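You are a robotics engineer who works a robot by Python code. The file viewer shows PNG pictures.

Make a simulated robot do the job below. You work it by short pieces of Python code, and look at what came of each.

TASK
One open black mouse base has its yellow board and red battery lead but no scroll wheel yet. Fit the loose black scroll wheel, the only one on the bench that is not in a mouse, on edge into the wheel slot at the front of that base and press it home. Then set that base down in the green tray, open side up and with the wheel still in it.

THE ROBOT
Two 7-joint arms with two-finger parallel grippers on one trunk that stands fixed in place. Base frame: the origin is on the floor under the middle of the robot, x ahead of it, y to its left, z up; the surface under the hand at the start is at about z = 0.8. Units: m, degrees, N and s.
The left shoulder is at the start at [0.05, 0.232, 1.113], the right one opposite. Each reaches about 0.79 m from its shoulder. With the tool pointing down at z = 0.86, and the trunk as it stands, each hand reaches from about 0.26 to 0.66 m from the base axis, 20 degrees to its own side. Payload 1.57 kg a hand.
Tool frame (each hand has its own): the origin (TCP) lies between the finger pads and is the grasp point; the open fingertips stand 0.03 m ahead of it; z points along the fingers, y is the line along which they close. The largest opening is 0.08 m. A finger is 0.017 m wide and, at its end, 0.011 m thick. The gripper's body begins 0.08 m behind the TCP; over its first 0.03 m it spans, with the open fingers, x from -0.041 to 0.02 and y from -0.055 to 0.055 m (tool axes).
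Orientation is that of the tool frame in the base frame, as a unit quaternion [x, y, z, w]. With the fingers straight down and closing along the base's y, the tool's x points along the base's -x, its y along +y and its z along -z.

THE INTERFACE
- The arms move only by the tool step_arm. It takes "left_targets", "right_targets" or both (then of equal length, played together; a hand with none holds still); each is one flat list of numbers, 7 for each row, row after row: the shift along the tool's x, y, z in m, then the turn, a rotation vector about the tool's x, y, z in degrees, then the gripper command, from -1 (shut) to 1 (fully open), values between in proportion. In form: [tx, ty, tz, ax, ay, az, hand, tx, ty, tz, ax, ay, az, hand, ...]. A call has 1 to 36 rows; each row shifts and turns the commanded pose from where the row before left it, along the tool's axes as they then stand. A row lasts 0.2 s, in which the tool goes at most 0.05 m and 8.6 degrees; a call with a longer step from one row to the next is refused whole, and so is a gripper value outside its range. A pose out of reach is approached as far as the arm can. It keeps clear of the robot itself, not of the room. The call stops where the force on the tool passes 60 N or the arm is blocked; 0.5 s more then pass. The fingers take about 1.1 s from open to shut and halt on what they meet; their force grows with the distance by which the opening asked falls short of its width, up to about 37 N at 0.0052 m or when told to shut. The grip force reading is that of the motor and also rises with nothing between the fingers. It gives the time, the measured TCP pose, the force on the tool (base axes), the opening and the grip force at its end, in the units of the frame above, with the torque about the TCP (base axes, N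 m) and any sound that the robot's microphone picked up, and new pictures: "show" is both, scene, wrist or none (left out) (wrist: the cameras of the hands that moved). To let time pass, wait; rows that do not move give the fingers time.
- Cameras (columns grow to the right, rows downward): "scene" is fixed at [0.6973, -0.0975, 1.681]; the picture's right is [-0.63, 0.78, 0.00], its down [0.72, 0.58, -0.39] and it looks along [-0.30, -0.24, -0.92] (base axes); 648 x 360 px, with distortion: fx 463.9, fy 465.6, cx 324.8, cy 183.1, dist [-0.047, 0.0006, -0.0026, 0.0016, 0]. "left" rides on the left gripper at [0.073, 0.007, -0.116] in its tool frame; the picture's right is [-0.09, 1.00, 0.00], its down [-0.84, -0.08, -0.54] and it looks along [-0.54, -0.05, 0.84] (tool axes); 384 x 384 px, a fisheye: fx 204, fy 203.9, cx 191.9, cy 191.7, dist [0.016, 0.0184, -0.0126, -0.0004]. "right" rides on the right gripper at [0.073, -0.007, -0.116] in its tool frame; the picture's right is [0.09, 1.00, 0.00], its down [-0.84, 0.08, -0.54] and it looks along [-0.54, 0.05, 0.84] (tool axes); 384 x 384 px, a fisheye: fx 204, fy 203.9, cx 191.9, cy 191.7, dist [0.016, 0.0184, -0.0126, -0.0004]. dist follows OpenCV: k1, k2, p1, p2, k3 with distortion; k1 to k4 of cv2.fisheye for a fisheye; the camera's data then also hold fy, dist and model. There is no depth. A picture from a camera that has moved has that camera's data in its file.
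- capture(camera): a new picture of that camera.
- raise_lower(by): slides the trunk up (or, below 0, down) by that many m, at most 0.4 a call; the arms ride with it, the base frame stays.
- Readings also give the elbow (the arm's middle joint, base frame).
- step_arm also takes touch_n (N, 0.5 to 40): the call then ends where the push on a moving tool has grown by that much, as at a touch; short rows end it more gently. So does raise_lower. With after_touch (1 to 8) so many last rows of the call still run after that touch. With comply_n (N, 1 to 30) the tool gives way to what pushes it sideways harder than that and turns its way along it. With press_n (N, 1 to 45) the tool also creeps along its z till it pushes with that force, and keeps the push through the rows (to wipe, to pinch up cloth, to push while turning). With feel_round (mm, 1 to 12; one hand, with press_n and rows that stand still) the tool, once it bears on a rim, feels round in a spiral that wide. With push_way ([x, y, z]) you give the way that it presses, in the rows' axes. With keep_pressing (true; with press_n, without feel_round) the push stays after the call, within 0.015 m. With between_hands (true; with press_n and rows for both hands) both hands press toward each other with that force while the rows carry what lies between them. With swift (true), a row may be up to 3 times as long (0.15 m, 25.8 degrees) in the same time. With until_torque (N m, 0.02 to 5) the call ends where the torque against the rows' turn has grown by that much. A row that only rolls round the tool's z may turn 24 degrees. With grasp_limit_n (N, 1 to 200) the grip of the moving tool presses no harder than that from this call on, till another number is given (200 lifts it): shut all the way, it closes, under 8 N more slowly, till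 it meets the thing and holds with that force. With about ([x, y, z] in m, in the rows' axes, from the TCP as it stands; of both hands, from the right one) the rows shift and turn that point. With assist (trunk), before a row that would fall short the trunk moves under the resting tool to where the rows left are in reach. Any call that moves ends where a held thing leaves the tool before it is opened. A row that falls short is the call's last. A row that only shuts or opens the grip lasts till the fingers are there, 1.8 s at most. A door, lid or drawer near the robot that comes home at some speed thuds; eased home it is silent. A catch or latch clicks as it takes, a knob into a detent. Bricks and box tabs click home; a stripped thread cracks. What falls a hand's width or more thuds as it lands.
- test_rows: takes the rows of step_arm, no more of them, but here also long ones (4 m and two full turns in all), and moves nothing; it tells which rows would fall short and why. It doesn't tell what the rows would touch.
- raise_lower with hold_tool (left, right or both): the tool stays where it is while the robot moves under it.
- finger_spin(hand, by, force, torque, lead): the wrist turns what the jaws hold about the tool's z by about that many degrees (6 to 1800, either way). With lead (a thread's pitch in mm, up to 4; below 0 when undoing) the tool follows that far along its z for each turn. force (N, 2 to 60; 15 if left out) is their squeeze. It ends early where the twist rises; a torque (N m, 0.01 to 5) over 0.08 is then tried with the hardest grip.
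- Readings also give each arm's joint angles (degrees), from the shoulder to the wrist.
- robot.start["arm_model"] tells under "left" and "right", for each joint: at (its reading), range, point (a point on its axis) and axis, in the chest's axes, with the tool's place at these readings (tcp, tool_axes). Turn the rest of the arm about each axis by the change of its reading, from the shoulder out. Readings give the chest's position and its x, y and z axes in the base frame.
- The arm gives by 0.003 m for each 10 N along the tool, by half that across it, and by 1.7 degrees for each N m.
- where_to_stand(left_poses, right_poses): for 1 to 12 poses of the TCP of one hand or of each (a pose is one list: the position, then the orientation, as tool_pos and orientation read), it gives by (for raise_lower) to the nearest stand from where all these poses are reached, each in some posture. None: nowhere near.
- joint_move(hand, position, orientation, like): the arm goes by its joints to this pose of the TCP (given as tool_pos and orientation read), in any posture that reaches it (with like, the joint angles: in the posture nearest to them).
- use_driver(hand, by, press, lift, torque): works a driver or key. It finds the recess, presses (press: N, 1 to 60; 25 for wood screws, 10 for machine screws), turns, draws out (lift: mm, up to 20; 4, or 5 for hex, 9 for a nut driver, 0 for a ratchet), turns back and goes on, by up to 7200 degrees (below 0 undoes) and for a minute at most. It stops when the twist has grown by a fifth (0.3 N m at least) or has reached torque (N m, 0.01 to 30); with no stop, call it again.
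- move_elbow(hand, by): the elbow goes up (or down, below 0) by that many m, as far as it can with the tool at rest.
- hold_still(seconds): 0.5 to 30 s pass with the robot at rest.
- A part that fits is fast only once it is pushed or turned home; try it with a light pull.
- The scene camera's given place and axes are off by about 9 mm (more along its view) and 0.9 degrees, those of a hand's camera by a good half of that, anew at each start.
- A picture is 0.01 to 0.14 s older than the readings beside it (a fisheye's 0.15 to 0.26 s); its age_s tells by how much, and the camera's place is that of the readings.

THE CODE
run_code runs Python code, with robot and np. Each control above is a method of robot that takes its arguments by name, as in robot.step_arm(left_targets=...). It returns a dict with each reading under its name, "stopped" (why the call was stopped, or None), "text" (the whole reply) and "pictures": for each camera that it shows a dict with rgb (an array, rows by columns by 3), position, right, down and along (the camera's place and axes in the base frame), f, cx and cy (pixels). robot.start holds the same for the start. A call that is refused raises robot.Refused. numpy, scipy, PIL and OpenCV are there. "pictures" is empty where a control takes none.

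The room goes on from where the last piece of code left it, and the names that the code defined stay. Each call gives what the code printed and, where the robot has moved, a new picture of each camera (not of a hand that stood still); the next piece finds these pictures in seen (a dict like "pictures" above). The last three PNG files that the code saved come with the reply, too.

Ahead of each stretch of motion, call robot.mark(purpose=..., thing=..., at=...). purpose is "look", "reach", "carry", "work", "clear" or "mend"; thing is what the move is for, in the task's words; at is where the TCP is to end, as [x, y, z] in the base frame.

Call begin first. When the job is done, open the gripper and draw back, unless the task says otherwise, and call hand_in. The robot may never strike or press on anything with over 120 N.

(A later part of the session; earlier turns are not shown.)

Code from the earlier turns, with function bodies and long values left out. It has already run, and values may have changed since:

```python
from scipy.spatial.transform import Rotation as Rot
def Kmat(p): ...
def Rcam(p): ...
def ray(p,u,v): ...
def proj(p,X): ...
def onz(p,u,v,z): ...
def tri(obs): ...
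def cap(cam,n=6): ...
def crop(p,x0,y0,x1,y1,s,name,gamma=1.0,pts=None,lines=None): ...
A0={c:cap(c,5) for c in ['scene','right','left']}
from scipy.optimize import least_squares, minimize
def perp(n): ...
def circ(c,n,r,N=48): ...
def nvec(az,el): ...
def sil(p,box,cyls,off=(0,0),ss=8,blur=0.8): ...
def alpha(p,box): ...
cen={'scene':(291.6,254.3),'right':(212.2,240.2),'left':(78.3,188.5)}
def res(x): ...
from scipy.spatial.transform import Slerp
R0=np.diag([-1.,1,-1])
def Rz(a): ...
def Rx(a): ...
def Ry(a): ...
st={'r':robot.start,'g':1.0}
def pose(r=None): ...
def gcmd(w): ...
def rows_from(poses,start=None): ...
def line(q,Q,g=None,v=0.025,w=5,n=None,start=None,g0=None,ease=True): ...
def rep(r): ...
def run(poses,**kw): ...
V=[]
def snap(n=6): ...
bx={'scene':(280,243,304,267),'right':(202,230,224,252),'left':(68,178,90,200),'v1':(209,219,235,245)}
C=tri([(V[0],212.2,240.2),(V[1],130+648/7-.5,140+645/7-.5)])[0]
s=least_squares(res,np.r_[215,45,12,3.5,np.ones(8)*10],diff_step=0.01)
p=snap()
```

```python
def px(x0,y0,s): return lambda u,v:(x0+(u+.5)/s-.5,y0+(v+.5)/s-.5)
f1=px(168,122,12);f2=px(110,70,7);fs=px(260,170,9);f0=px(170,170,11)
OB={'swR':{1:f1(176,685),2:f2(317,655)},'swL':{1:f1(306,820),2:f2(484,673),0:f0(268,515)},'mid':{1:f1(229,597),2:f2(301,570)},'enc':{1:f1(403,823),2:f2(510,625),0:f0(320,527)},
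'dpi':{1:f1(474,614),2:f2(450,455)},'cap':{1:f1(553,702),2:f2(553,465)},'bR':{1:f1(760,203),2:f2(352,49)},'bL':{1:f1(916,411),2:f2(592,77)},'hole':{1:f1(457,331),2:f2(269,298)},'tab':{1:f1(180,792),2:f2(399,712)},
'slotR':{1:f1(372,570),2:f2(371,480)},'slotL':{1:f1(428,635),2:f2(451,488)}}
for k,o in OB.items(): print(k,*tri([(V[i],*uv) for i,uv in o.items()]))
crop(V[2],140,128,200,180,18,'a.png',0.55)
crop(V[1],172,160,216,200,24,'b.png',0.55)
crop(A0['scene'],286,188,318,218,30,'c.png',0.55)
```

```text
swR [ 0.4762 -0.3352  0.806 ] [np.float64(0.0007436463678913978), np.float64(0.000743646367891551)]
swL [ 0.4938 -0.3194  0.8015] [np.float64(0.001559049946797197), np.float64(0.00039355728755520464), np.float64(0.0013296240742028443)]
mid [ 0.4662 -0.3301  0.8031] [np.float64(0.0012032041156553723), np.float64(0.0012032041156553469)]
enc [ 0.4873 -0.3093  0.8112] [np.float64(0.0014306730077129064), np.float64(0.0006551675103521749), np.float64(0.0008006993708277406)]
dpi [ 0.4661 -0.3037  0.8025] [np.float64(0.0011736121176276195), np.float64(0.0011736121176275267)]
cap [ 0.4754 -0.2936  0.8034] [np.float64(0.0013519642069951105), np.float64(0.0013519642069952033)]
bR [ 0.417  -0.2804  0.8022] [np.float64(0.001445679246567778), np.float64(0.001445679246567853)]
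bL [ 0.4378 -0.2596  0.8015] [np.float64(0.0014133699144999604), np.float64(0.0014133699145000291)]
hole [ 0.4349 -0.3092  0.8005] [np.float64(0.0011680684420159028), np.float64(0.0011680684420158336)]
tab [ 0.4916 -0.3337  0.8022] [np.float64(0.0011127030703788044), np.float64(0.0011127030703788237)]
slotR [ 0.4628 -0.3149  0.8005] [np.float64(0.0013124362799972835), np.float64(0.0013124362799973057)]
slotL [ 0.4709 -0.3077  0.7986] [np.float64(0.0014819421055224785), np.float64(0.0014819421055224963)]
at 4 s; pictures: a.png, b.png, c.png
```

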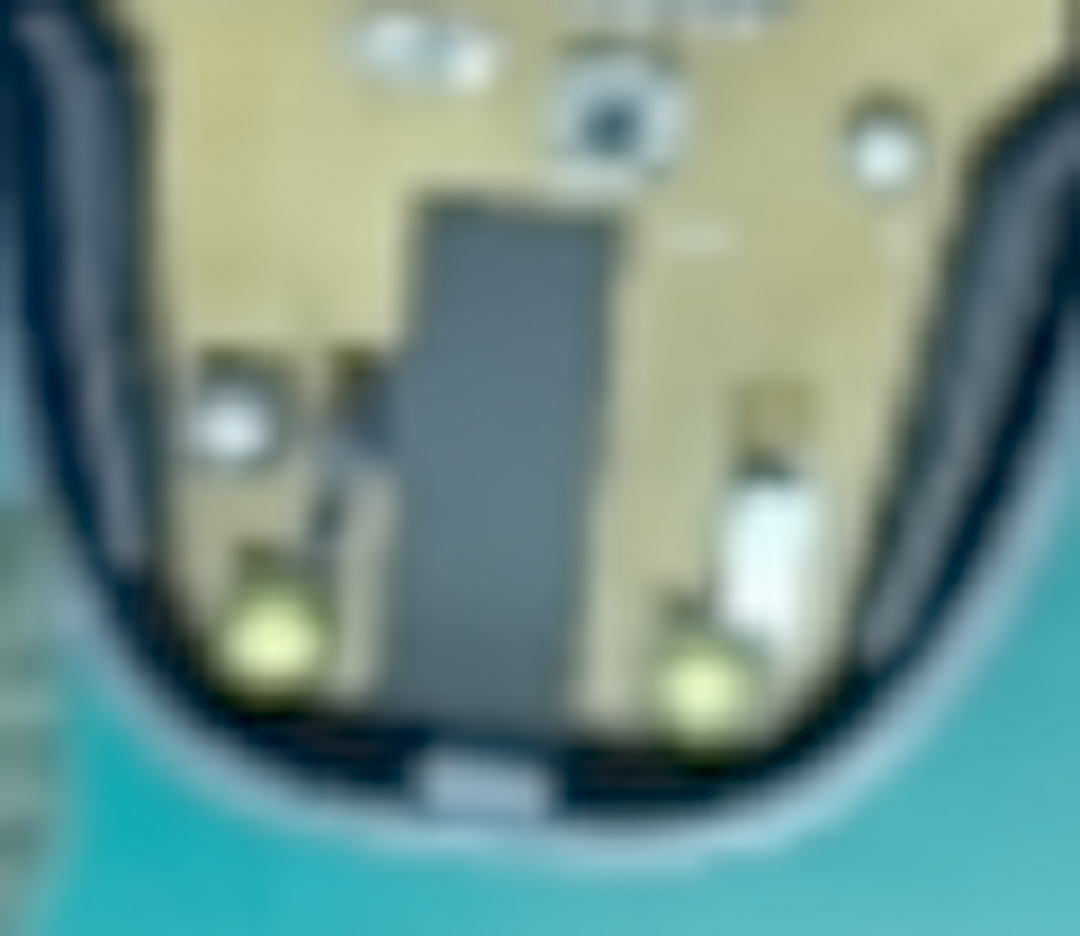

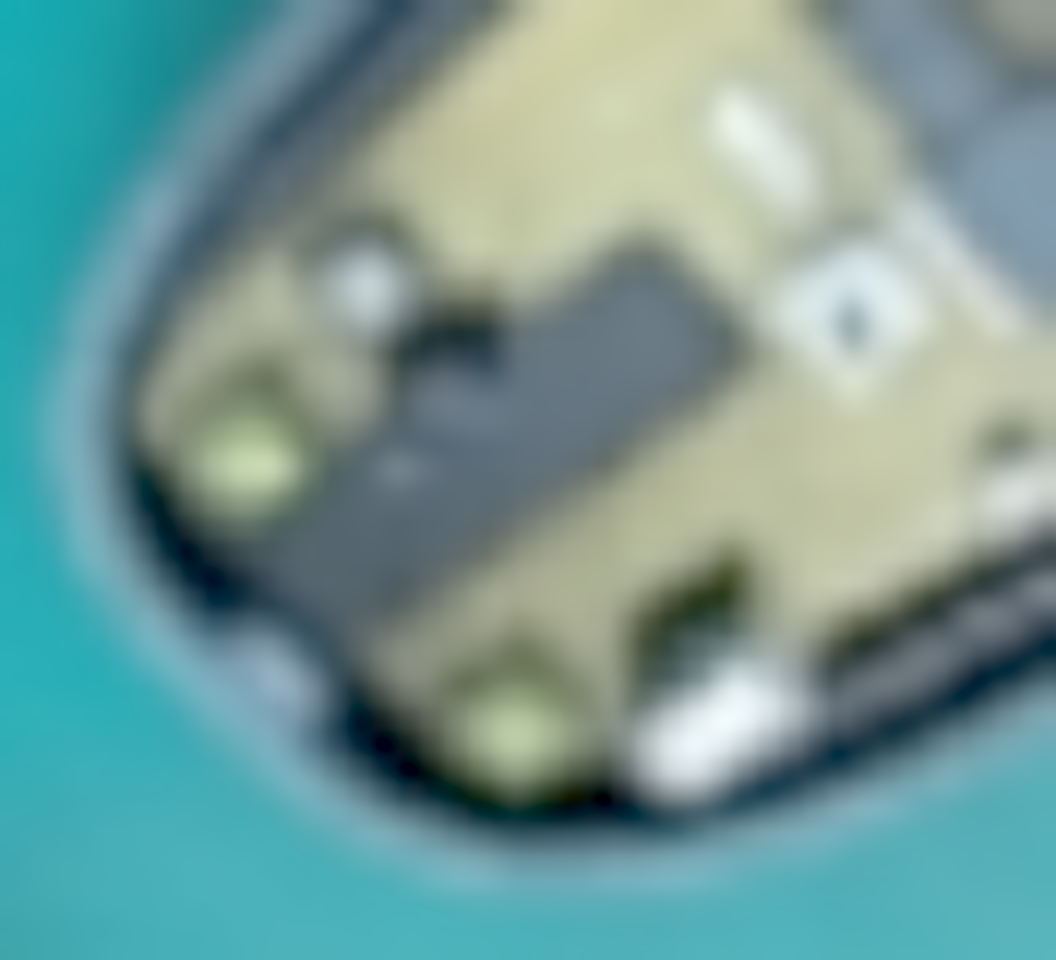

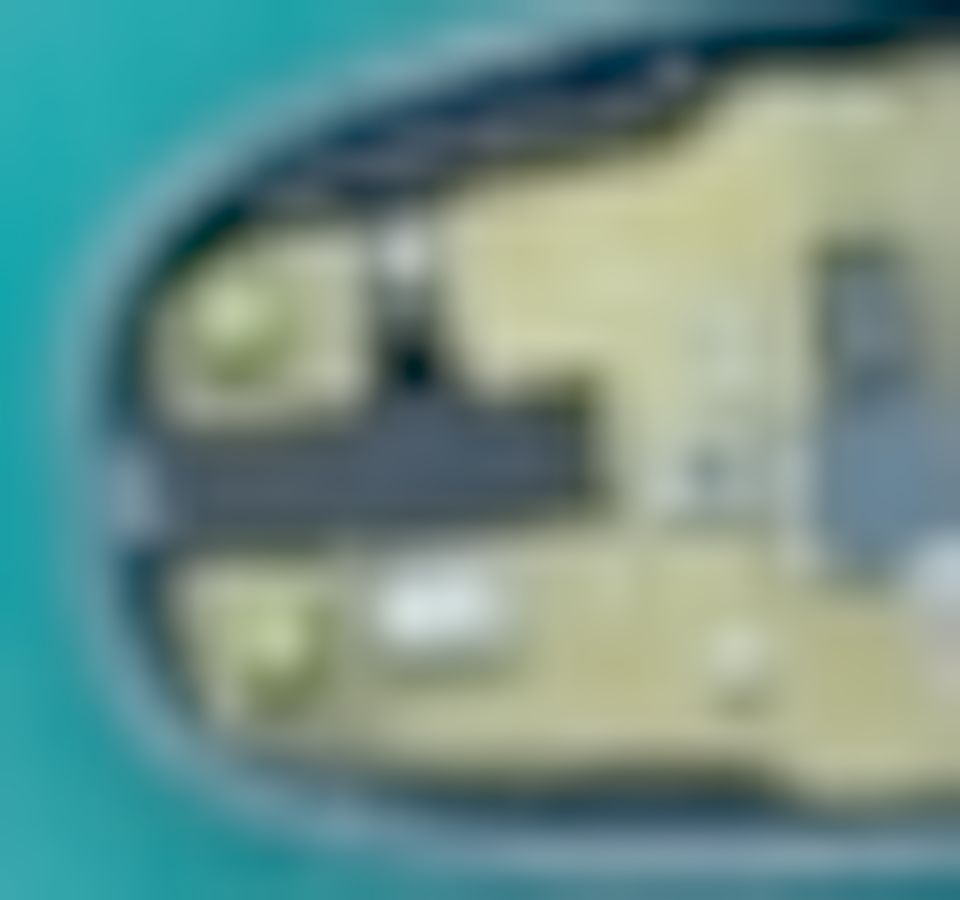

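```python
print(onz(V[1],222.1,231.6,0.805))
robot.mark(purpose='reach',thing='loose black scroll wheel',at=[0.555,-0.268,0.858])
run(line([0.555,-0.268,0.858],Rz(-62)@R0,g=gcmd(0.06),v=0.015))
p=snap()
crop(p,150,100,270,220,8,'a.png',0.55)
```

```text
[ 0.5664 -0.267   0.805 ]
stopped None t 5.3
pos [ 0.5255 -0.2848  0.8645] z [ 0.0036  0.0071 -1.    ] y [0.8074 0.5899 0.0071]
F [0.7, -0.1, -0.5] T [0.01, 0.01, 0.0] open 0.0672 grip 0.1
joints [-66.5, 146.6, 39.5, 76.6, -58.5, 61.3, -100.1] elbow [0.2847, -0.3852, 1.1984] chest [-0.0001, 0.0003, 1.114]
  > right hand out of reach, approached as far as the arm can: row 3 (row 3: joint 1, 2 at its end (1 is at the shoulder); short by 0.007 m and 1.0 degrees)
  > right joints allow a turn about the tool's z of: [270.0, -70.0]
at 5 s; pictures: scene, right, a.png
```

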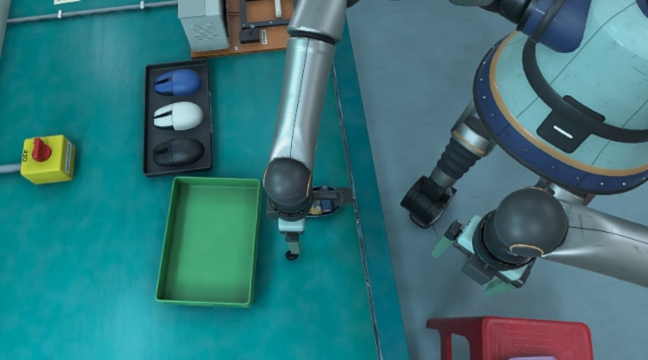

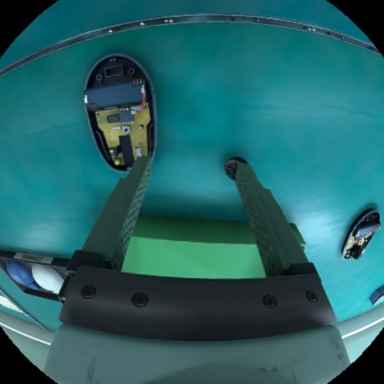

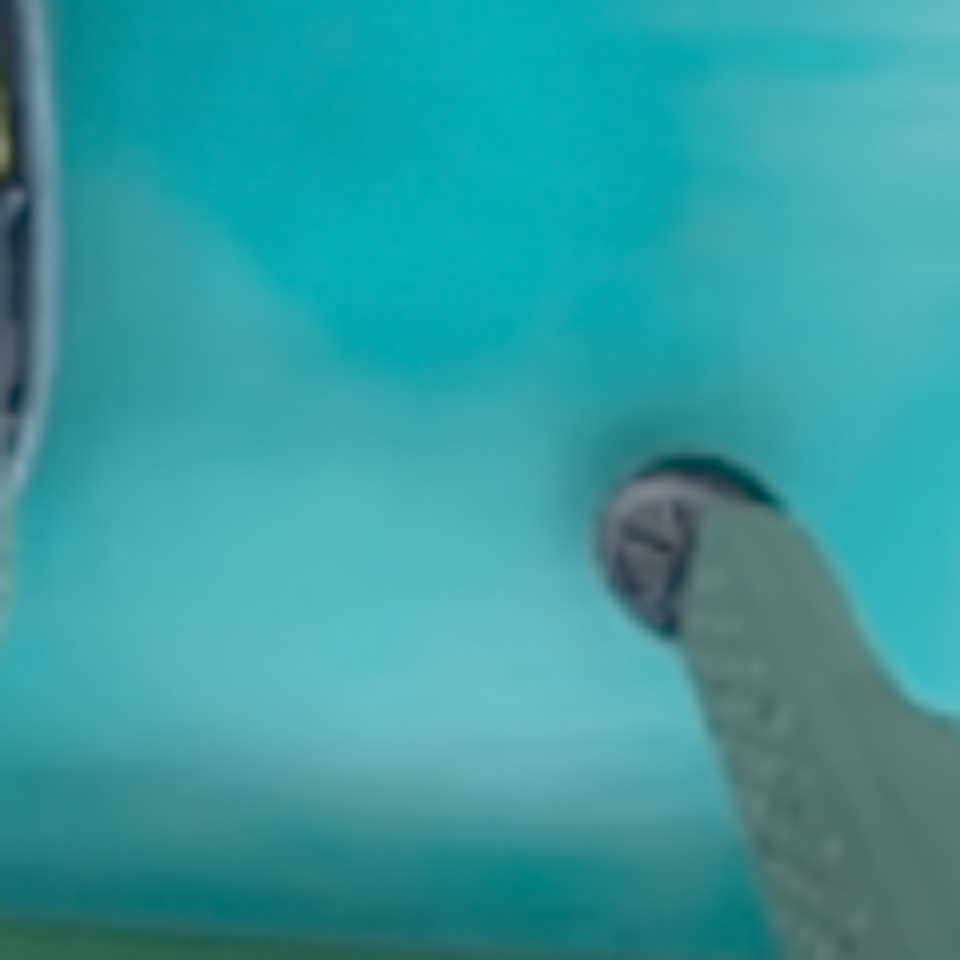

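```python
AM=robot.start['arm_model']['right']
def fk(q,chest=(0,0,1.114),M=AM):
    R=np.eye(3);t=np.zeros(3);pts=[]
    for i in range(7):
        a=np.array(M['axis'][i]);a/=np.linalg.norm(a);p=np.array(M['point'][i])
        pts.append(R@p+t+chest)
        Ri=Rot.from_rotvec(a*np.radians(q[i]-M['at'][i])).as_matrix()
        t=t+R@(p-Ri@p);R=R@Ri
    return R@np.array(M['tcp'])+t+chest,R@np.array(M['tool_axes']).T,np.array(pts)
qn=np.array(st['r']['right_joint angles']);print(fk(qn),pose())
lo,hi=np.array(AM['range']).T
def ik(p,R,q0,chest=(0,0,1.114)):
    def f(q):
        a,B,_=fk(q,chest); return np.r_[(a-p)*1000,Rot.from_matrix(B.T@R).as_rotvec(degrees=True)*3,(q-q0)*0.01]
    s=least_squares(f,np.clip(q0,lo+2.1,hi-2.1),bounds=(lo+2,hi-2)); return s.x.round(1),np.linalg.norm(s.fun[:6]).round(2)
W=np.array([0.5664,-0.267,0.805])
for lean in [-10,0,10,15,20,25]:
    R=Rz(-130)@Ry(-lean)@R0
    for cz in [1.114,1.03]:
        print(lean,cz,R[:,2].round(2),ik(W-0.026*R[:,2],R,qn+[0,0,0,0,0,0,80],(0,0,cz)),ik(W-0.026*R[:,2],R,np.array([95,25,-130,50,-70,70,-20.]),(0,0,cz)))
crop(V[3],216,148,256,188,24,'a.png',0.5)
crop(V[3],335,200,384,265,15,'b.png',0.6)
crop(V[3],95,120,160,178,16,'c.png',0.6)
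```

```text
(array([ 0.5255, -0.2845,  0.8643]), array([[-0.5904,  0.8071,  0.0027],
       [ 0.8071,  0.5903,  0.0067],
       [ 0.0038,  0.0062, -1.    ]]), array([[ 0.05  , -0.1677,  1.114 ],
       [ 0.05  , -0.2321,  1.114 ],
       [ 0.1177, -0.2807,  1.1435],
       [ 0.288 , -0.3835,  1.2006],
       [ 0.372 , -0.3612,  1.1664],
       [ 0.5249, -0.2859,  1.0743],
       [ 0.5251, -0.2855,  1.0193]])) (array([ 0.5255, -0.2848,  0.8645]), array([[-0.5899,  0.8074,  0.0036],
       [ 0.8074,  0.5899,  0.0071],
       [ 0.0036,  0.0071, -1.    ]]))
-10 1.114 [ 0.11  0.13 -0.98] (array([-64. , 145. ,  30.2,  82.3, -51.1,  38.5, -29.1]), np.float64(29.4)) (array([  98.9,   37.4, -122.9,   68.9,  -67.7,   58.4,  -26.2]), np.float64(0.0))
-10 1.03 [ 0.11  0.13 -0.98] (array([-64. , 145. ,  43.7,  72.4, -53.7,  60.4, -29.2]), np.float64(2.42)) (array([ 108.2,   39. , -121.1,   71.2,  -65.6,   67.8,  -25.3]), np.float64(0.0))
0 1.114 [ 0.  0. -1.] (array([-64. , 145. ,  33.7,  83.2, -59.9,  45.1, -21.7]), np.float64(48.63)) (array([  98.2,   28.7, -124.8,   59.6,  -66.8,   67.9,  -25.9]), np.float64(0.0))
0 1.03 [ 0.  0. -1.] (array([-64. , 145. ,  46.8,  74.8, -61.4,  65.2, -23.1]), np.float64(24.22)) (array([ 107.4,   30.1, -123.2,   61.9,  -64.7,   76.8,  -25.7]), np.float64(0.0))
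10 1.114 [-0.11 -0.13 -0.98] (array([-64. , 145. ,  36.3,  84.1, -65.6,  50.9, -17.4]), np.float64(70.03)) (array([  95.3,   19.1, -126.5,   46.6,  -66. ,   78.2,  -28.2]), np.float64(0.0))
10 1.03 [-0.11 -0.13 -0.98] (array([-64. , 145. ,  48.9,  76.9, -66.7,  69.5, -19.3]), np.float64(47.33)) (array([ 104.6,   20.7, -125.3,   49.6,  -64.4,   86.2,  -28.1]), np.float64(0.0))
15 1.114 [-0.17 -0.2  -0.97] (array([-64. , 145. ,  37.4,  84.6, -67.7,  53.5, -15.9]), np.float64(81.28)) (array([  92.7,   13.6, -127.3,   37.4,  -66. ,   83.8,  -30.8]), np.float64(0.0))
15 1.03 [-0.17 -0.2  -0.97] (array([-64. , 145. ,  49.7,  77.8, -68.8,  71.5, -18. ]), np.float64(59.19)) (array([ 102.3,   15.5, -126.3,   41.7,  -64.6,   91.3,  -30.4]), np.float64(0.0))
20 1.114 [-0.22 -0.26 -0.94] (array([-64. , 145. ,  38.3,  85.1, -69.6,  55.9, -14.8]), np.float64(92.79)) (array([  88.3,    6.4, -128.1,   23.4,  -66.7,   90.3,  -35.9]), np.float64(0.01))
20 1.03 [-0.22 -0.26 -0.94] (array([-64. , 145. ,  50.3,  78.7, -70.7,  73.4, -16.9]), np.float64(71.2)) (array([  98.9,    9.5, -127.4,   31.2,  -65.5,   96.8,  -34.2]), np.float64(0.01))
25 1.114 [-0.27 -0.32 -0.91] (array([-64. , 145. ,  39. ,  85.6, -71.3,  58.2, -13.9]), np.float64(104.5)) (array([  83.3,   -1.1, -129.9,    8. ,  -68.1,   95.4,  -42. ]), np.float64(5.67))
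25 1.03 [-0.27 -0.32 -0.91] (array([-64. , 145. ,  50.8,  79.6, -72.4,  75.2, -16.1]), np.float64(83.3)) (array([  91.5,   -1. , -129.2,    8.2,  -68.1,  104.4,  -44.3]), np.float64(0.84))
at 5 s; pictures: a.png, b.png, c.png
```

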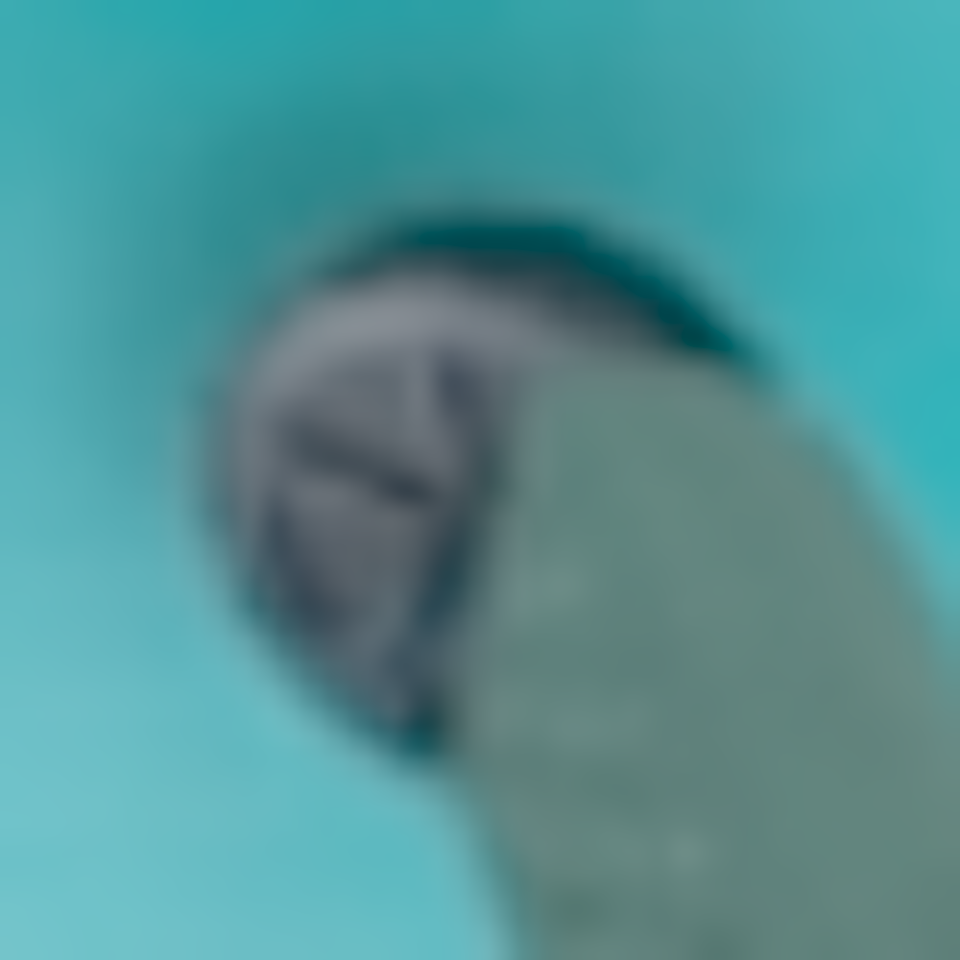

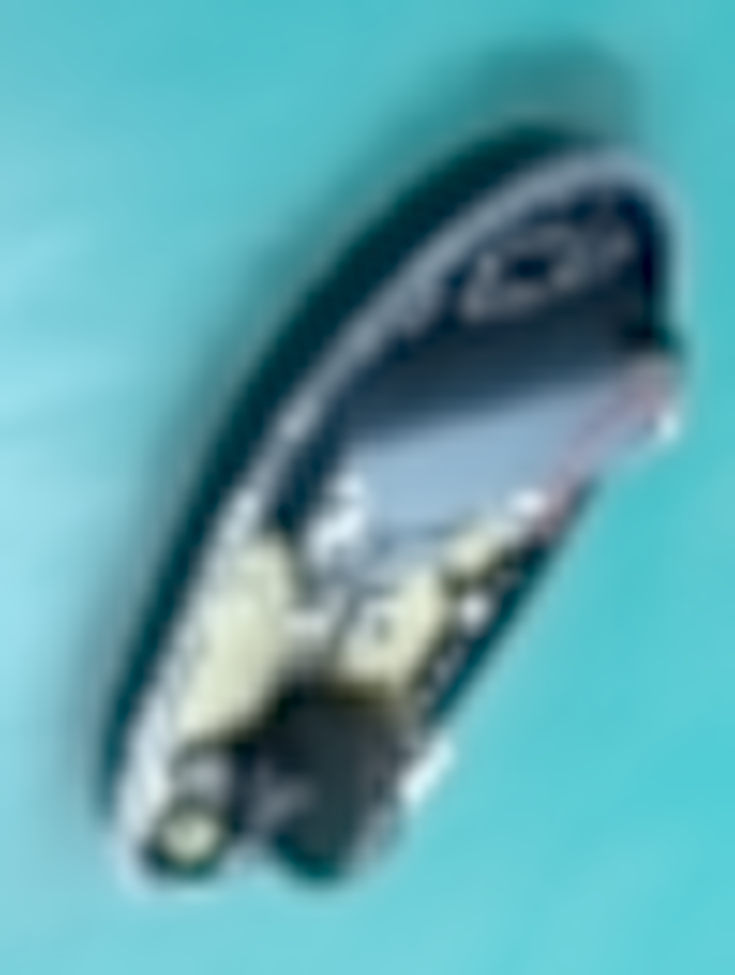

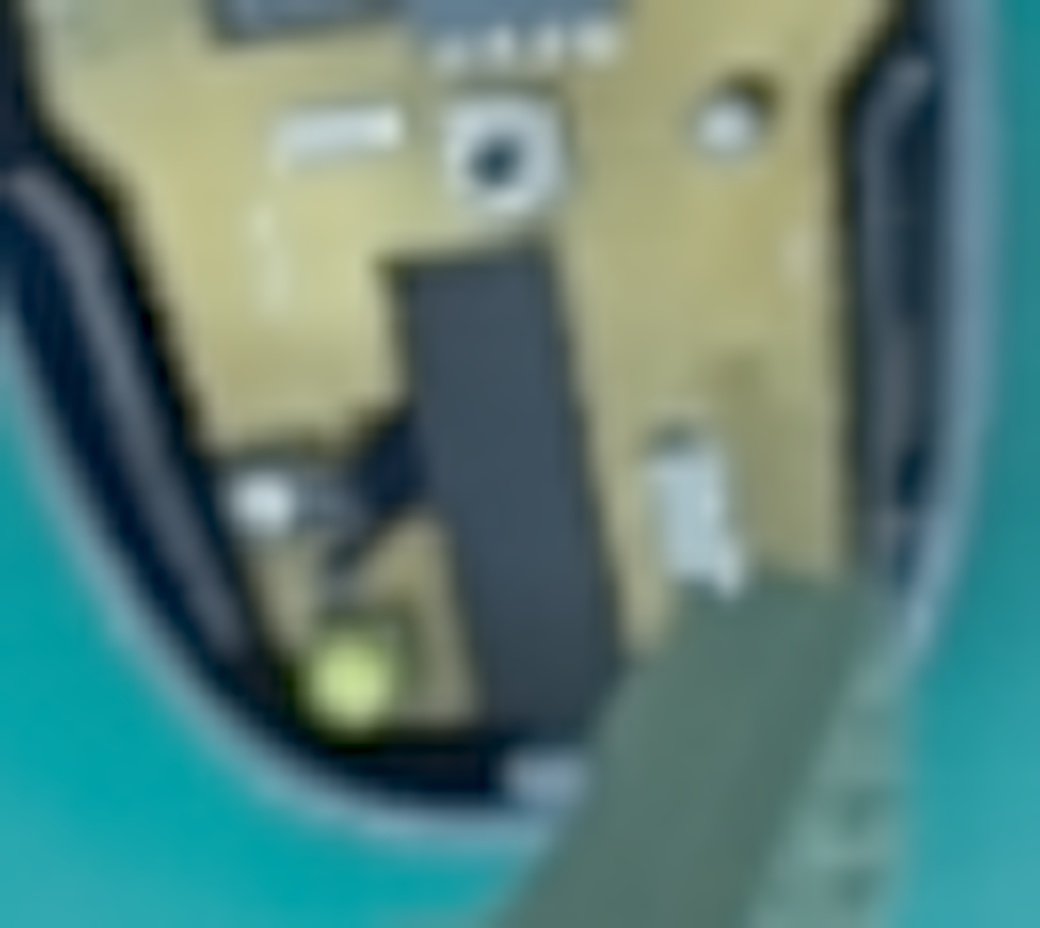

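```python
def dev(qa,qb):
    pa=fk(qa)[0];pb=fk(qb)[0];d=pb-pa;out=[];zs=[];tl=[]
    for t in np.linspace(0,1,21):
        p,R,_=fk(qa+(qb-qa)*t);s=np.clip((p-pa)@d/(d@d),0,1);out.append(np.linalg.norm(p-pa-s*d));zs.append(p[2]);tl.append(np.degrees(np.arccos(-R[2,2])))
    return round(max(out),3),round(min(zs),3),round(max(tl))
for pa in [(0.50,-0.30,0.94),(0.44,-0.34,0.95),(0.38,-0.38,0.95),(0.33,-0.40,0.96)]:
    qa,e=ik(np.array(pa),Rz(-54)@R0,qn)
    for j3 in [-100,-120,-140]:
        qb,e2=ik(np.array([0.55,-0.268,0.93]),Rz(-54)@R0,np.array([105,25,j3,60,-66,75,-100.]))
        print(pa,qa,e,qb,dev(qa,qb))
r=robot.test_rows(right_targets=rows_from(line([0.566,-0.267,0.85],Rz(-100)@R0,n=2)))
print(r['text'])
print('box',onz(A0['scene'],205,30,0.9),'jig',onz(A0['scene'],310,45,0.81))
```

```text
(0.5, -0.3, 0.94) [-54.  141.2  38.8  84.3 -58.1  69.3 -99.1] 0.0 [ 104.7   35.8 -111.6   68.3  -74.1   82.8  -96.8] (np.float64(0.311), np.float64(0.813), 30)
(0.5, -0.3, 0.94) [-54.  141.2  38.8  84.3 -58.1  69.3 -99.1] 0.0 [ 110.    33.7 -121.9   68.3  -66.6   78.1  -98.5] (np.float64(0.308), np.float64(0.805), 33)
(0.5, -0.3, 0.94) [-54.  141.2  38.8  84.3 -58.1  69.3 -99.1] 0.0 [ 114.4   30.9 -131.3   68.3  -59.1   73.8 -100.8] (np.float64(0.304), np.float64(0.797), 37)
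(0.44, -0.34, 0.95) [-42.6 128.6  32.9  98.9 -64.   71.1 -97.2] 0.0 [ 104.7   35.8 -111.6   68.3  -74.1   82.8  -96.8] (np.float64(0.188), np.float64(0.822), 31)
(0.44, -0.34, 0.95) [-42.6 128.6  32.9  98.9 -64.   71.1 -97.2] 0.0 [ 110.    33.7 -121.9   68.3  -66.6   78.1  -98.5] (np.float64(0.183), np.float64(0.816), 34)
(0.44, -0.34, 0.95) [-42.6 128.6  32.9  98.9 -64.   71.1 -97.2] 0.0 [ 114.4   30.9 -131.3   68.3  -59.1   73.8 -100.8] (np.float64(0.177), np.float64(0.81), 38)
(0.38, -0.38, 0.95) [-35.1 109.4  34.2 110.2 -76.   82.3 -95.7] 0.0 [ 104.7   35.8 -111.6   68.3  -74.1   82.8  -96.8] (np.float64(0.112), np.float64(0.832), 31)
(0.38, -0.38, 0.95) [-35.1 109.4  34.2 110.2 -76.   82.3 -95.7] 0.0 [ 110.    33.7 -121.9   68.3  -66.6   78.1  -98.5] (np.float64(0.121), np.float64(0.827), 35)
(0.38, -0.38, 0.95) [-35.1 109.4  34.2 110.2 -76.   82.3 -95.7] 0.0 [ 114.4   30.9 -131.3   68.3  -59.1   73.8 -100.8] (np.float64(0.136), np.float64(0.822), 39)
(0.33, -0.4, 0.96) [-45.6  92.1  56.2 118.4 -83.6  98.6 -95.5] 0.0 [ 104.7   35.8 -111.6   68.3  -74.1   82.8  -96.8] (np.float64(0.115), np.float64(0.843), 35)
(0.33, -0.4, 0.96) [-45.6  92.1  56.2 118.4 -83.6  98.6 -95.5] 0.0 [ 110.    33.7 -121.9   68.3  -66.6   78.1  -98.5] (np.float64(0.135), np.float64(0.841), 39)
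(0.33, -0.4, 0.96) [-45.6  92.1  56.2 118.4 -83.6  98.6 -95.5] 0.0 [ 114.4   30.9 -131.3   68.3  -59.1   73.8 -100.8] (np.float64(0.159), np.float64(0.84), 43)
right hand would fall short: row 1, 2 (row 1: joint 1, 2 at its end (1 is at the shoulder); short by 0.023 m and 21.0 degrees; another posture of the arm reaches the last pose; with assist the robot looks for a place from which the rows are in reach)
box [ 0.3333 -0.7239  0.9   ] jig [ 0.1684 -0.573   0.81  ]
at 5 s; pictures: scene
```

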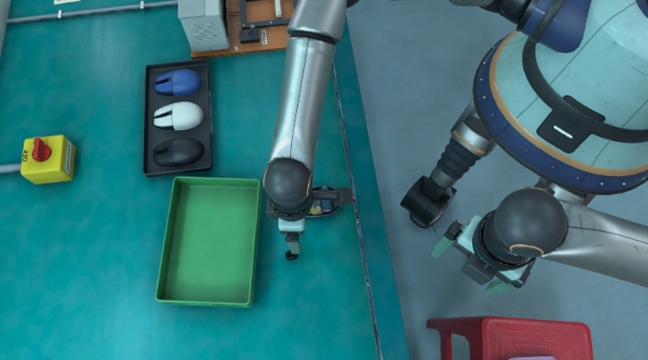

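```python
robot.mark(purpose='reach',thing='loose black scroll wheel',at=[0.555,-0.268,0.935])
run(line([0.45,-0.33,0.95],Rz(-54)@R0,g=gcmd(0.06),g0=gcmd(0.067)))
Rt=Rz(-58)@R0
qb,e=ik(np.array([0.555,-0.268,0.935]),Rt,np.array([105,25,-105,60,-66,75,-100.]));print(qb,e)
try:
    r=robot.joint_move(hand='right',position=[0.555,-0.268,0.935],orientation=[float(x) for x in Rot.from_matrix(Rt).as_quat()],like=[float(x) for x in qb]); st['r']=r; rep(r)
except robot.Refused as ex: print('refused',ex)
p=snap()
```

```text
stopped None t 6.7
pos [ 0.4506 -0.3282  0.9502] z [ 0.0044 -0.0045 -1.    ] y [0.8064 0.5914 0.0009]
F [-0.1, -0.2, -0.5] T [-0.01, -0.02, -0.01] open 0.0603 grip 0.1
joints [-43.7, 132.2, 32.9, 97.3, -62.0, 69.6, -97.0] elbow [0.2049, -0.4437, 1.2498] chest [-0.0001, 0.0002, 1.114]
  > right joints allow a turn about the tool's z of: [280.0, -80.0]
[ 106.3   34.3 -114.2   66.2  -71.6   82.2  -94.2] 0.0
stopped None t 12.2
pos [ 0.5557 -0.2678  0.9361] z [-0.0027 -0.0008 -1.    ] y [ 0.8471  0.5314 -0.0027]
F [0.4, -0.4, 0.4] T [0.0, -0.03, -0.01] open 0.0603 grip 0.1
joints [105.0, 34.7, -111.3, 66.0, -73.5, 83.8, -94.2] elbow [0.2943, -0.3835, 1.1699] chest [-0.0005, -0.0, 1.1129]
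at 12 s; pictures: scene, right
```

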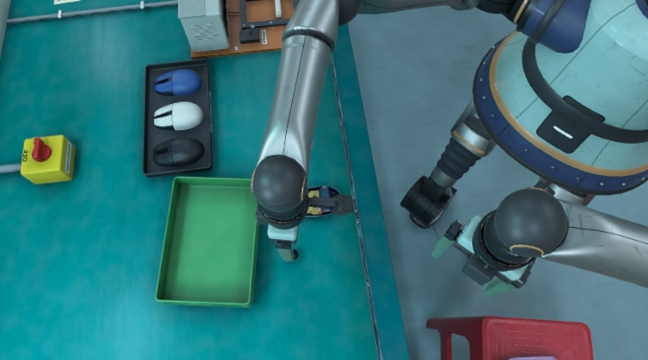

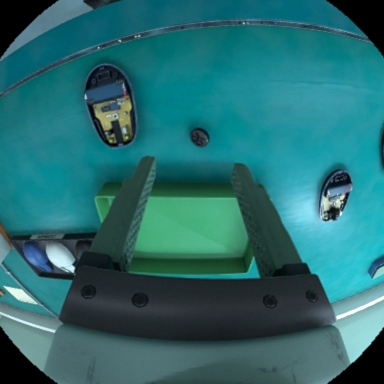

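```python
crop(V[4],182,120,218,156,26,'a.png',0.5)
crop(V[4],310,165,360,230,15,'b.png',0.6)
crop(V[4],78,58,146,152,10,'c.png',0.6)
```

```text
at 12 s; pictures: a.png, b.png, c.png
```

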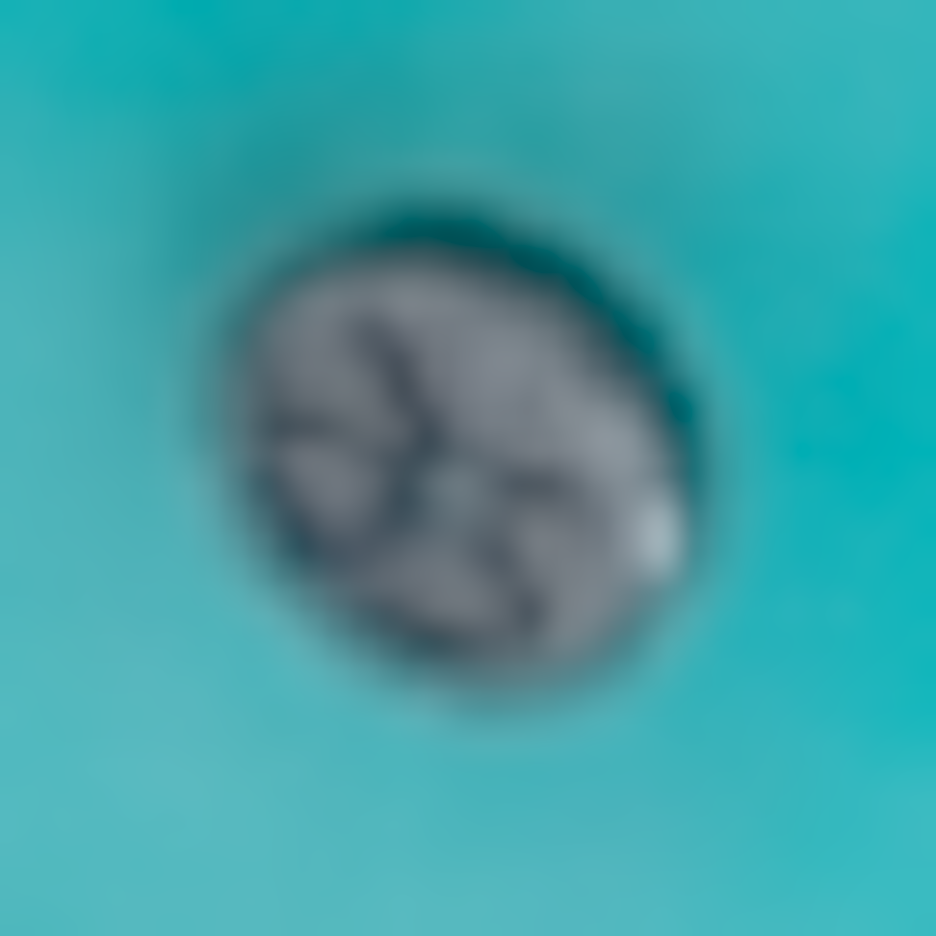

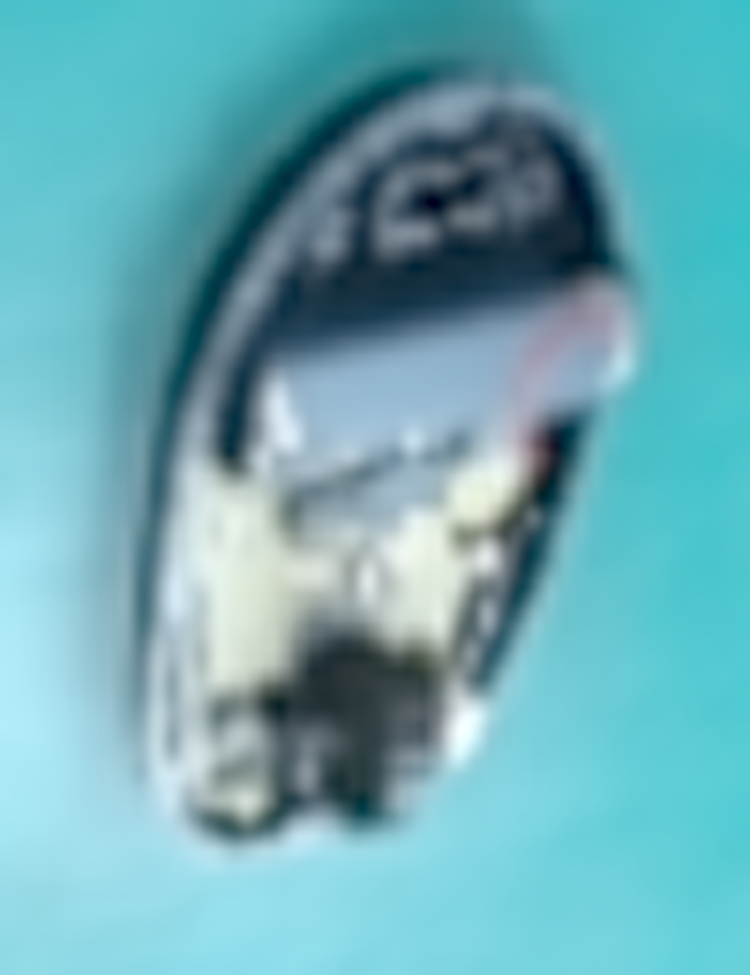

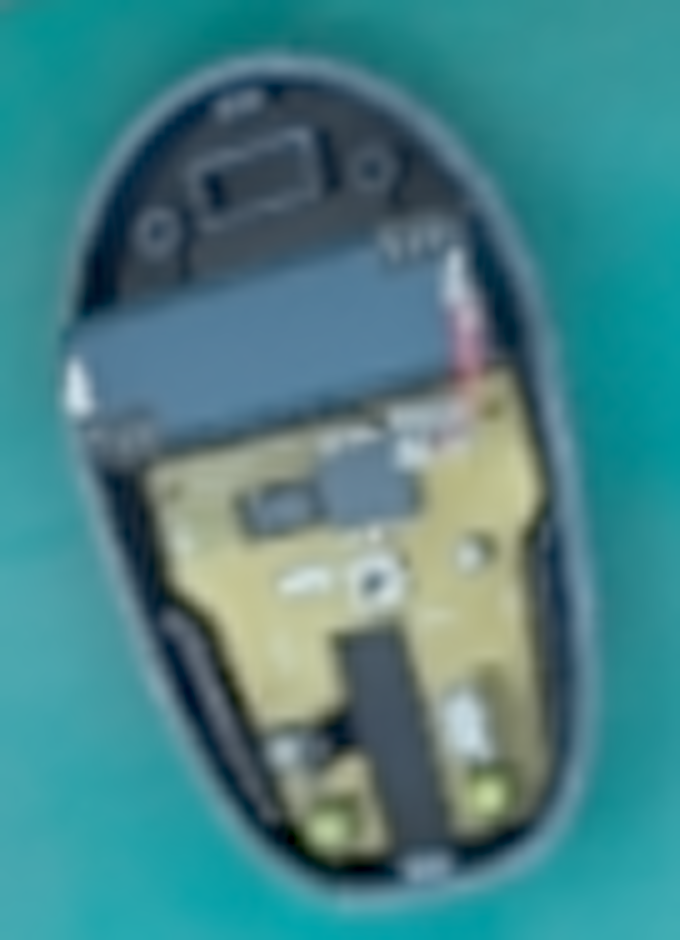

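```python
f3=px(95,120,16);f4=px(78,58,10);f2b=px(140,128,18);f1b=px(172,160,24)
OB={'swR':{1:f1b(250,460),2:f2b(273,640),3:f3(352,680),4:f4(330,824)},
'swL':{1:f1b(515,732),2:f2b(703,690),4:f4(488,797)},
'mid':{1:f1b(362,285),2:f2b(235,425),3:f3(262,500),4:f4(286,748)},
'enc':{1:f1b(715,730),2:f2b(768,560),4:f4(468,722),0:f0(320,527)},
'dpi':{1:f1b(852,318),2:f2b(612,125),3:f3(495,160),4:f4(374,582)},
'cap':{1:f1(553,702),2:f2b(883,153),3:f3(727,125),4:f4(471,556)},
'bR':{1:f1(760,203),2:f2(352,49),4:f4(157,230)},'bL':{1:f1(916,411),2:f2(592,77),4:f4(372,170)},
'hole':{1:f1(457,331),2:f2(269,298),4:f4(174,489)},'hole2':{2:f2(613,335),4:f4(492,409)},
'tab':{1:f1b(270,675),2:f2b(485,788),4:f4(428,866)},
'slotR':{1:f1b(650,235),2:f2b(415,192),3:f3(378,258),4:f4(333,636)},'slotL':{1:f1b(752,350),2:f2b(628,212),3:f3(552,240),4:f4(398,624)}}
def withmount(p,m):
    tp,TR=p['tool'];q=dict(p);Rc=TR@Rot.from_rotvec(m[3:6]).as_matrix()@TR.T@Rcam(p)
    q['position']=p['position']+TR@m[:3];q['right'],q['down'],q['along']=Rc.T;return q
def BA(OB,extra=None):
    names=list(OB);X0=np.array([tri([(V[i],*uv) for i,uv in OB[k].items()])[0] for k in names])
    def f(x):
        m=x[:6];X=x[6:].reshape(-1,3);W_=[withmount(p,m) for p in V];r=[m[:3]/0.003,m[3:]/np.radians(0.35)]
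        for k,Xk in zip(names,X):
            for i,uv in OB[k].items(): r.append((proj(W_[i],Xk)[0]-uv)/0.35)
        if extra: r.append(extra(m,W_))
        return np.concatenate(r)
    s=least_squares(f,np.r_[np.zeros(6),X0.ravel()],x_scale=0.001,loss='soft_l1')
    cov=np.linalg.inv(s.jac.T@s.jac);sd=np.sqrt(np.diag(cov))
    print('mount',s.x[:3],np.degrees(s.x[3:6]),'sd',sd[:3],np.degrees(sd[3:6]),'rms',np.sqrt(np.mean(s.fun[6:]**2))*.35)
    return s.x[:6],dict(zip(names,s.x[6:].reshape(-1,3)))
OB['wheel']={0:(212.2,240.2),1:(222.1,231.6),4:px(182,120,26)(460,455)}
m,X=BA(OB)
for k in X: print(k,X[k])
VC=[withmount(p,m) for p in V]
WV=[(A0['scene'],(280,243,304,267)),(A0['left'],(68,178,90,200)),(VC[0],(202,230,224,252)),(VC[1],(209,219,235,245)),(VC[4],(184,122,216,154))]
def alpha(p,box):
    x0,y0,x1,y1=box;a=p['f32'][y0:y1,x0:x1]; g=a[...,1]
    bg=np.median(np.r_[g[0],g[-1],g[:,0],g[:,-1]]); return np.clip((bg*0.85-g)/(bg*0.85-55),0,1)
C=X['wheel'];cens=[(291.6,254.3),(78.3,188.5),(212.2,240.2),(222.1,231.6),OB['wheel'][4]]
o0=np.concatenate([np.array(c)-proj(p,C)[0] for (p,b),c in zip(WV,cens)])
def res(x):
    n=nvec(x[0],x[1]);r=[]
    for i,(p,b) in enumerate(WV):
        r.append((sil(p,b,[(C,n,x[2]/1e3,-x[3]/1e3,x[3]/1e3)],x[4+2*i:6+2*i]+o0[2*i:2*i+2]-10,blur=.5)-alpha(p,b)).ravel())
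    return np.concatenate(r)
s=least_squares(res,np.r_[225,50,12,3.5,np.ones(10)*10],diff_step=0.01); print(s.x,s.cost)
n=nvec(*s.x[:2])
def wl(p,C,n,r=.0125,h=.0035,a=.012,b=.012,off=0):
    return [(proj(p,circ(C+h*n,n,r))+off,(255,255,0)),(proj(p,circ(C-h*n,n,r))+off,(255,128,0)),(proj(p,np.array([C-b*n,C+a*n]))+off,(255,0,0))]
crop(VC[4],182,120,218,156,26,'a.png',0.5,lines=wl(VC[4],C,n))
crop(VC[3],216,148,256,188,24,'b.png',0.5,lines=wl(VC[3],C,n))
crop(A0['left'],64,174,94,204,28,'c.png',0.7,lines=wl(A0['left'],C,n,off=o0[2:4]+s.x[6:8]-10))
```

```text
mount [-0.0087  0.002   0.0003] [-0.4727  0.325   1.185 ] sd [0.0018 0.0009 0.003 ] [0.1724 0.1999 0.256 ] rms 0.3082278137706154
swR [ 0.4799 -0.3347  0.8132]
swL [ 0.4964 -0.3197  0.812 ]
mid [ 0.4701 -0.3292  0.8113]
enc [ 0.4905 -0.31    0.8194]
dpi [ 0.4702 -0.304   0.8116]
cap [ 0.4794 -0.2945  0.8123]
bR [ 0.4242 -0.2808  0.8101]
bL [ 0.4445 -0.2614  0.81  ]
hole [ 0.4409 -0.3087  0.8078]
hole2 [ 0.4717 -0.2789  0.8075]
tab [ 0.4941 -0.3329  0.8108]
slotR [ 0.4675 -0.3146  0.808 ]
slotL [ 0.4749 -0.3081  0.8067]
wheel [ 0.5707 -0.2691  0.8084]
[235.4501  58.2011  12.004    3.0022  10.1325  10.1518  10.1243   9.9245
   9.9279   9.8158  10.0242   9.7572   9.7587   9.3322] 14.324014
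at 12 s; pictures: a.png, b.png, c.png
```

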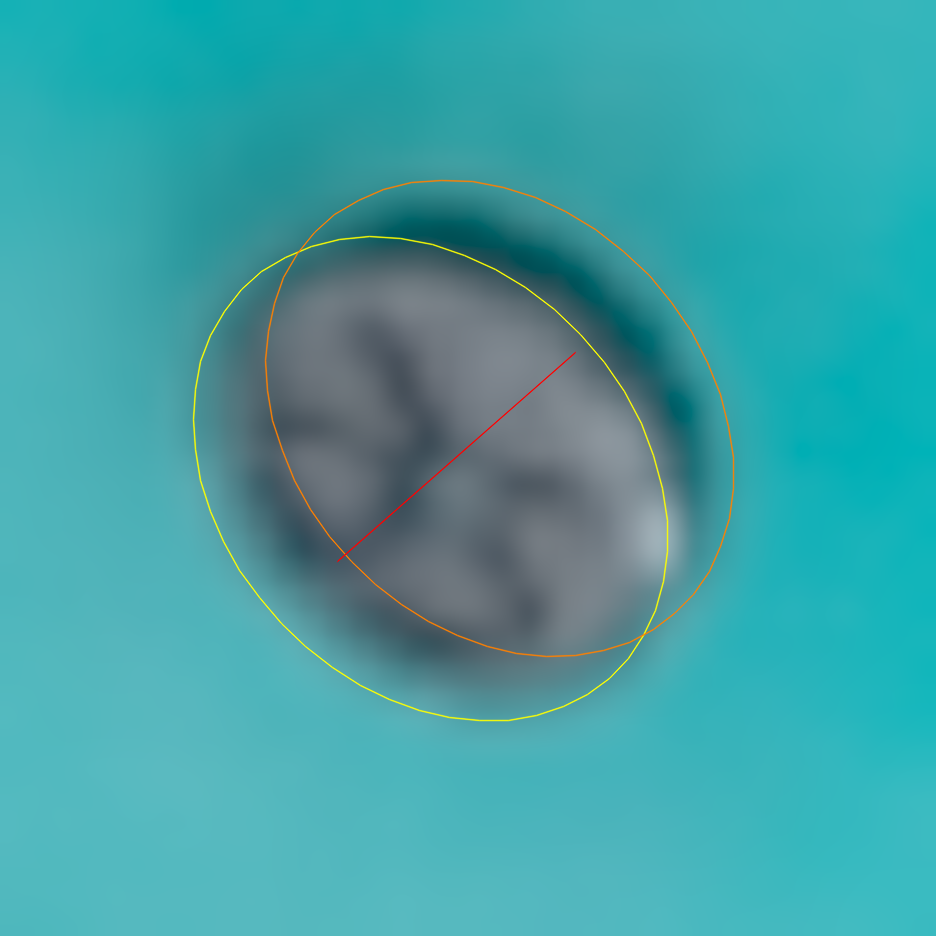

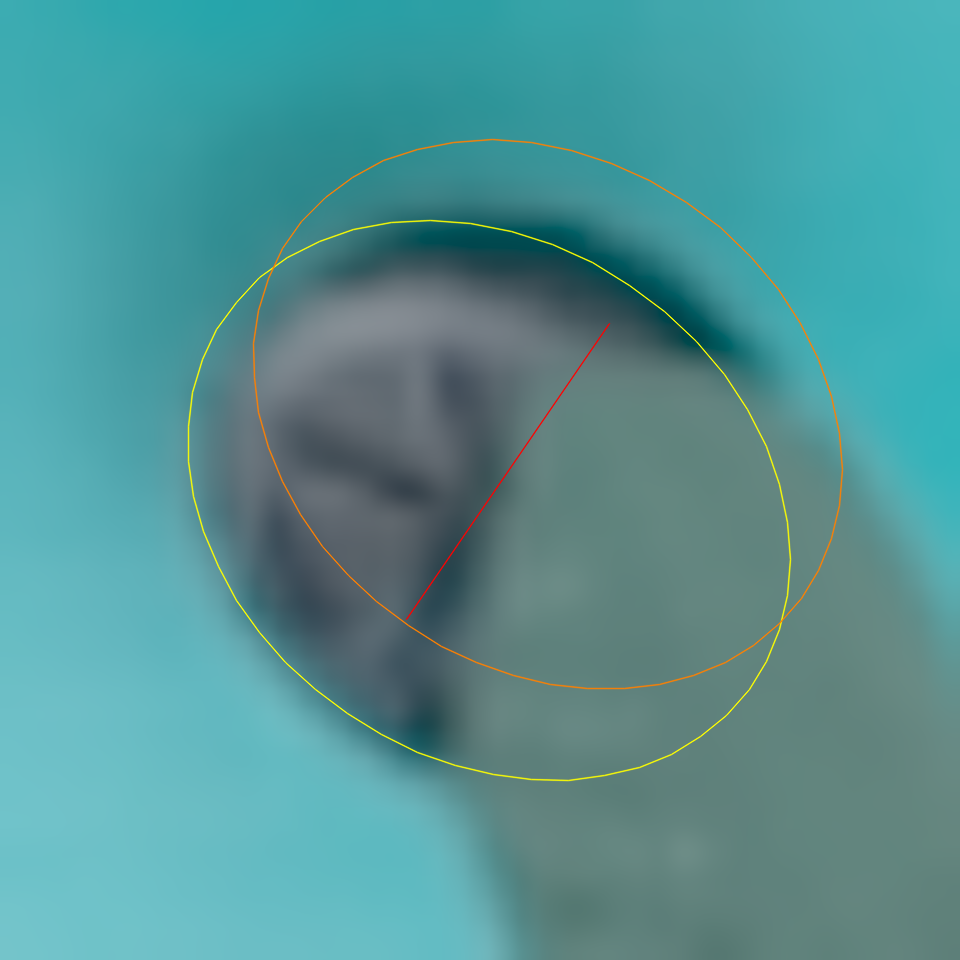

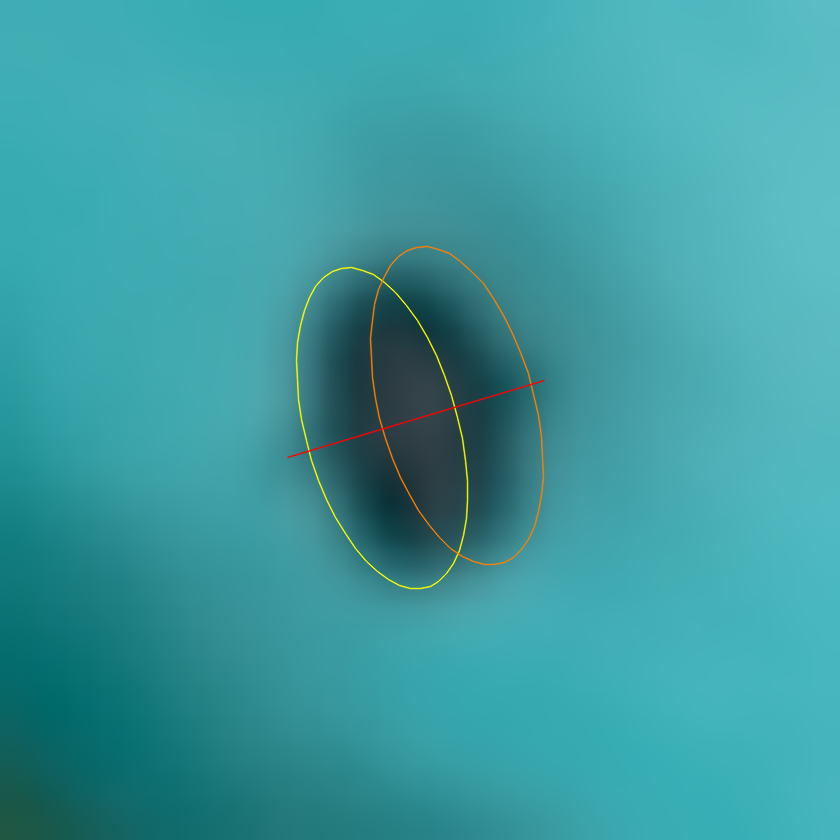

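```python
Rg=Rz(-125)@Ry(-16)@R0
print(Rg)
qn=np.array(st['r']['right_joint angles'])
pg=C-0.027*Rg[:,2]
print(ik(pg,Rg,qn),ik(pg+[0,0,.025],Rg,qn))
pre=pg+[0,0,0.028]
path=line(pre,Rg,g=gcmd(0.044),n=2,ease=False)
print(robot.test_rows(right_targets=rows_from(path+[(pg,Rg,0.1)]))['text'])
robot.mark(purpose='reach',thing='loose black scroll wheel',at=[float(x) for x in pg])
mid=line(pre,Rg,g=gcmd(0.044),n=5,ease=False)[2]
run(line(mid[0],mid[1],g=mid[2]))
p=snap(); q=proj(withmount(p,m),C)[0].astype(int);print(q)
crop(p,q[0]-20,q[1]-20,q[0]+20,q[1]+20,24,'a.png',0.5)
```

```text
[[ 0.5514  0.8192 -0.1581]
 [ 0.7874 -0.5736 -0.2258]
 [-0.2756  0.     -0.9613]]
(array([  90.5,   13.7, -119.1,   35.7,  -75. ,   87. ,  -35.1]), np.float64(0.0)) (array([  93.6,   14.7, -119.1,   38. ,  -74.3,   89. ,  -34.5]), np.float64(0.0))
every row is in reach
stopped None t 14.2
pos [ 0.567  -0.2654  0.8927] z [-0.0666 -0.1634 -0.9843] y [ 0.9887 -0.1438 -0.043 ]
F [-0.9, 0.4, 0.9] T [-0.01, 0.02, -0.06] open 0.0513 grip 0.0
joints [100.4, 24.7, -116.5, 55.9, -76.1, 85.2, -54.2] elbow [0.3198, -0.3412, 1.1536] chest [-0.0005, -0.0001, 1.1129]
  > right joints allow a turn about the tool's z of: [230.0, -110.0]
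[198 130]
at 14 s; pictures: scene, right, a.png
```

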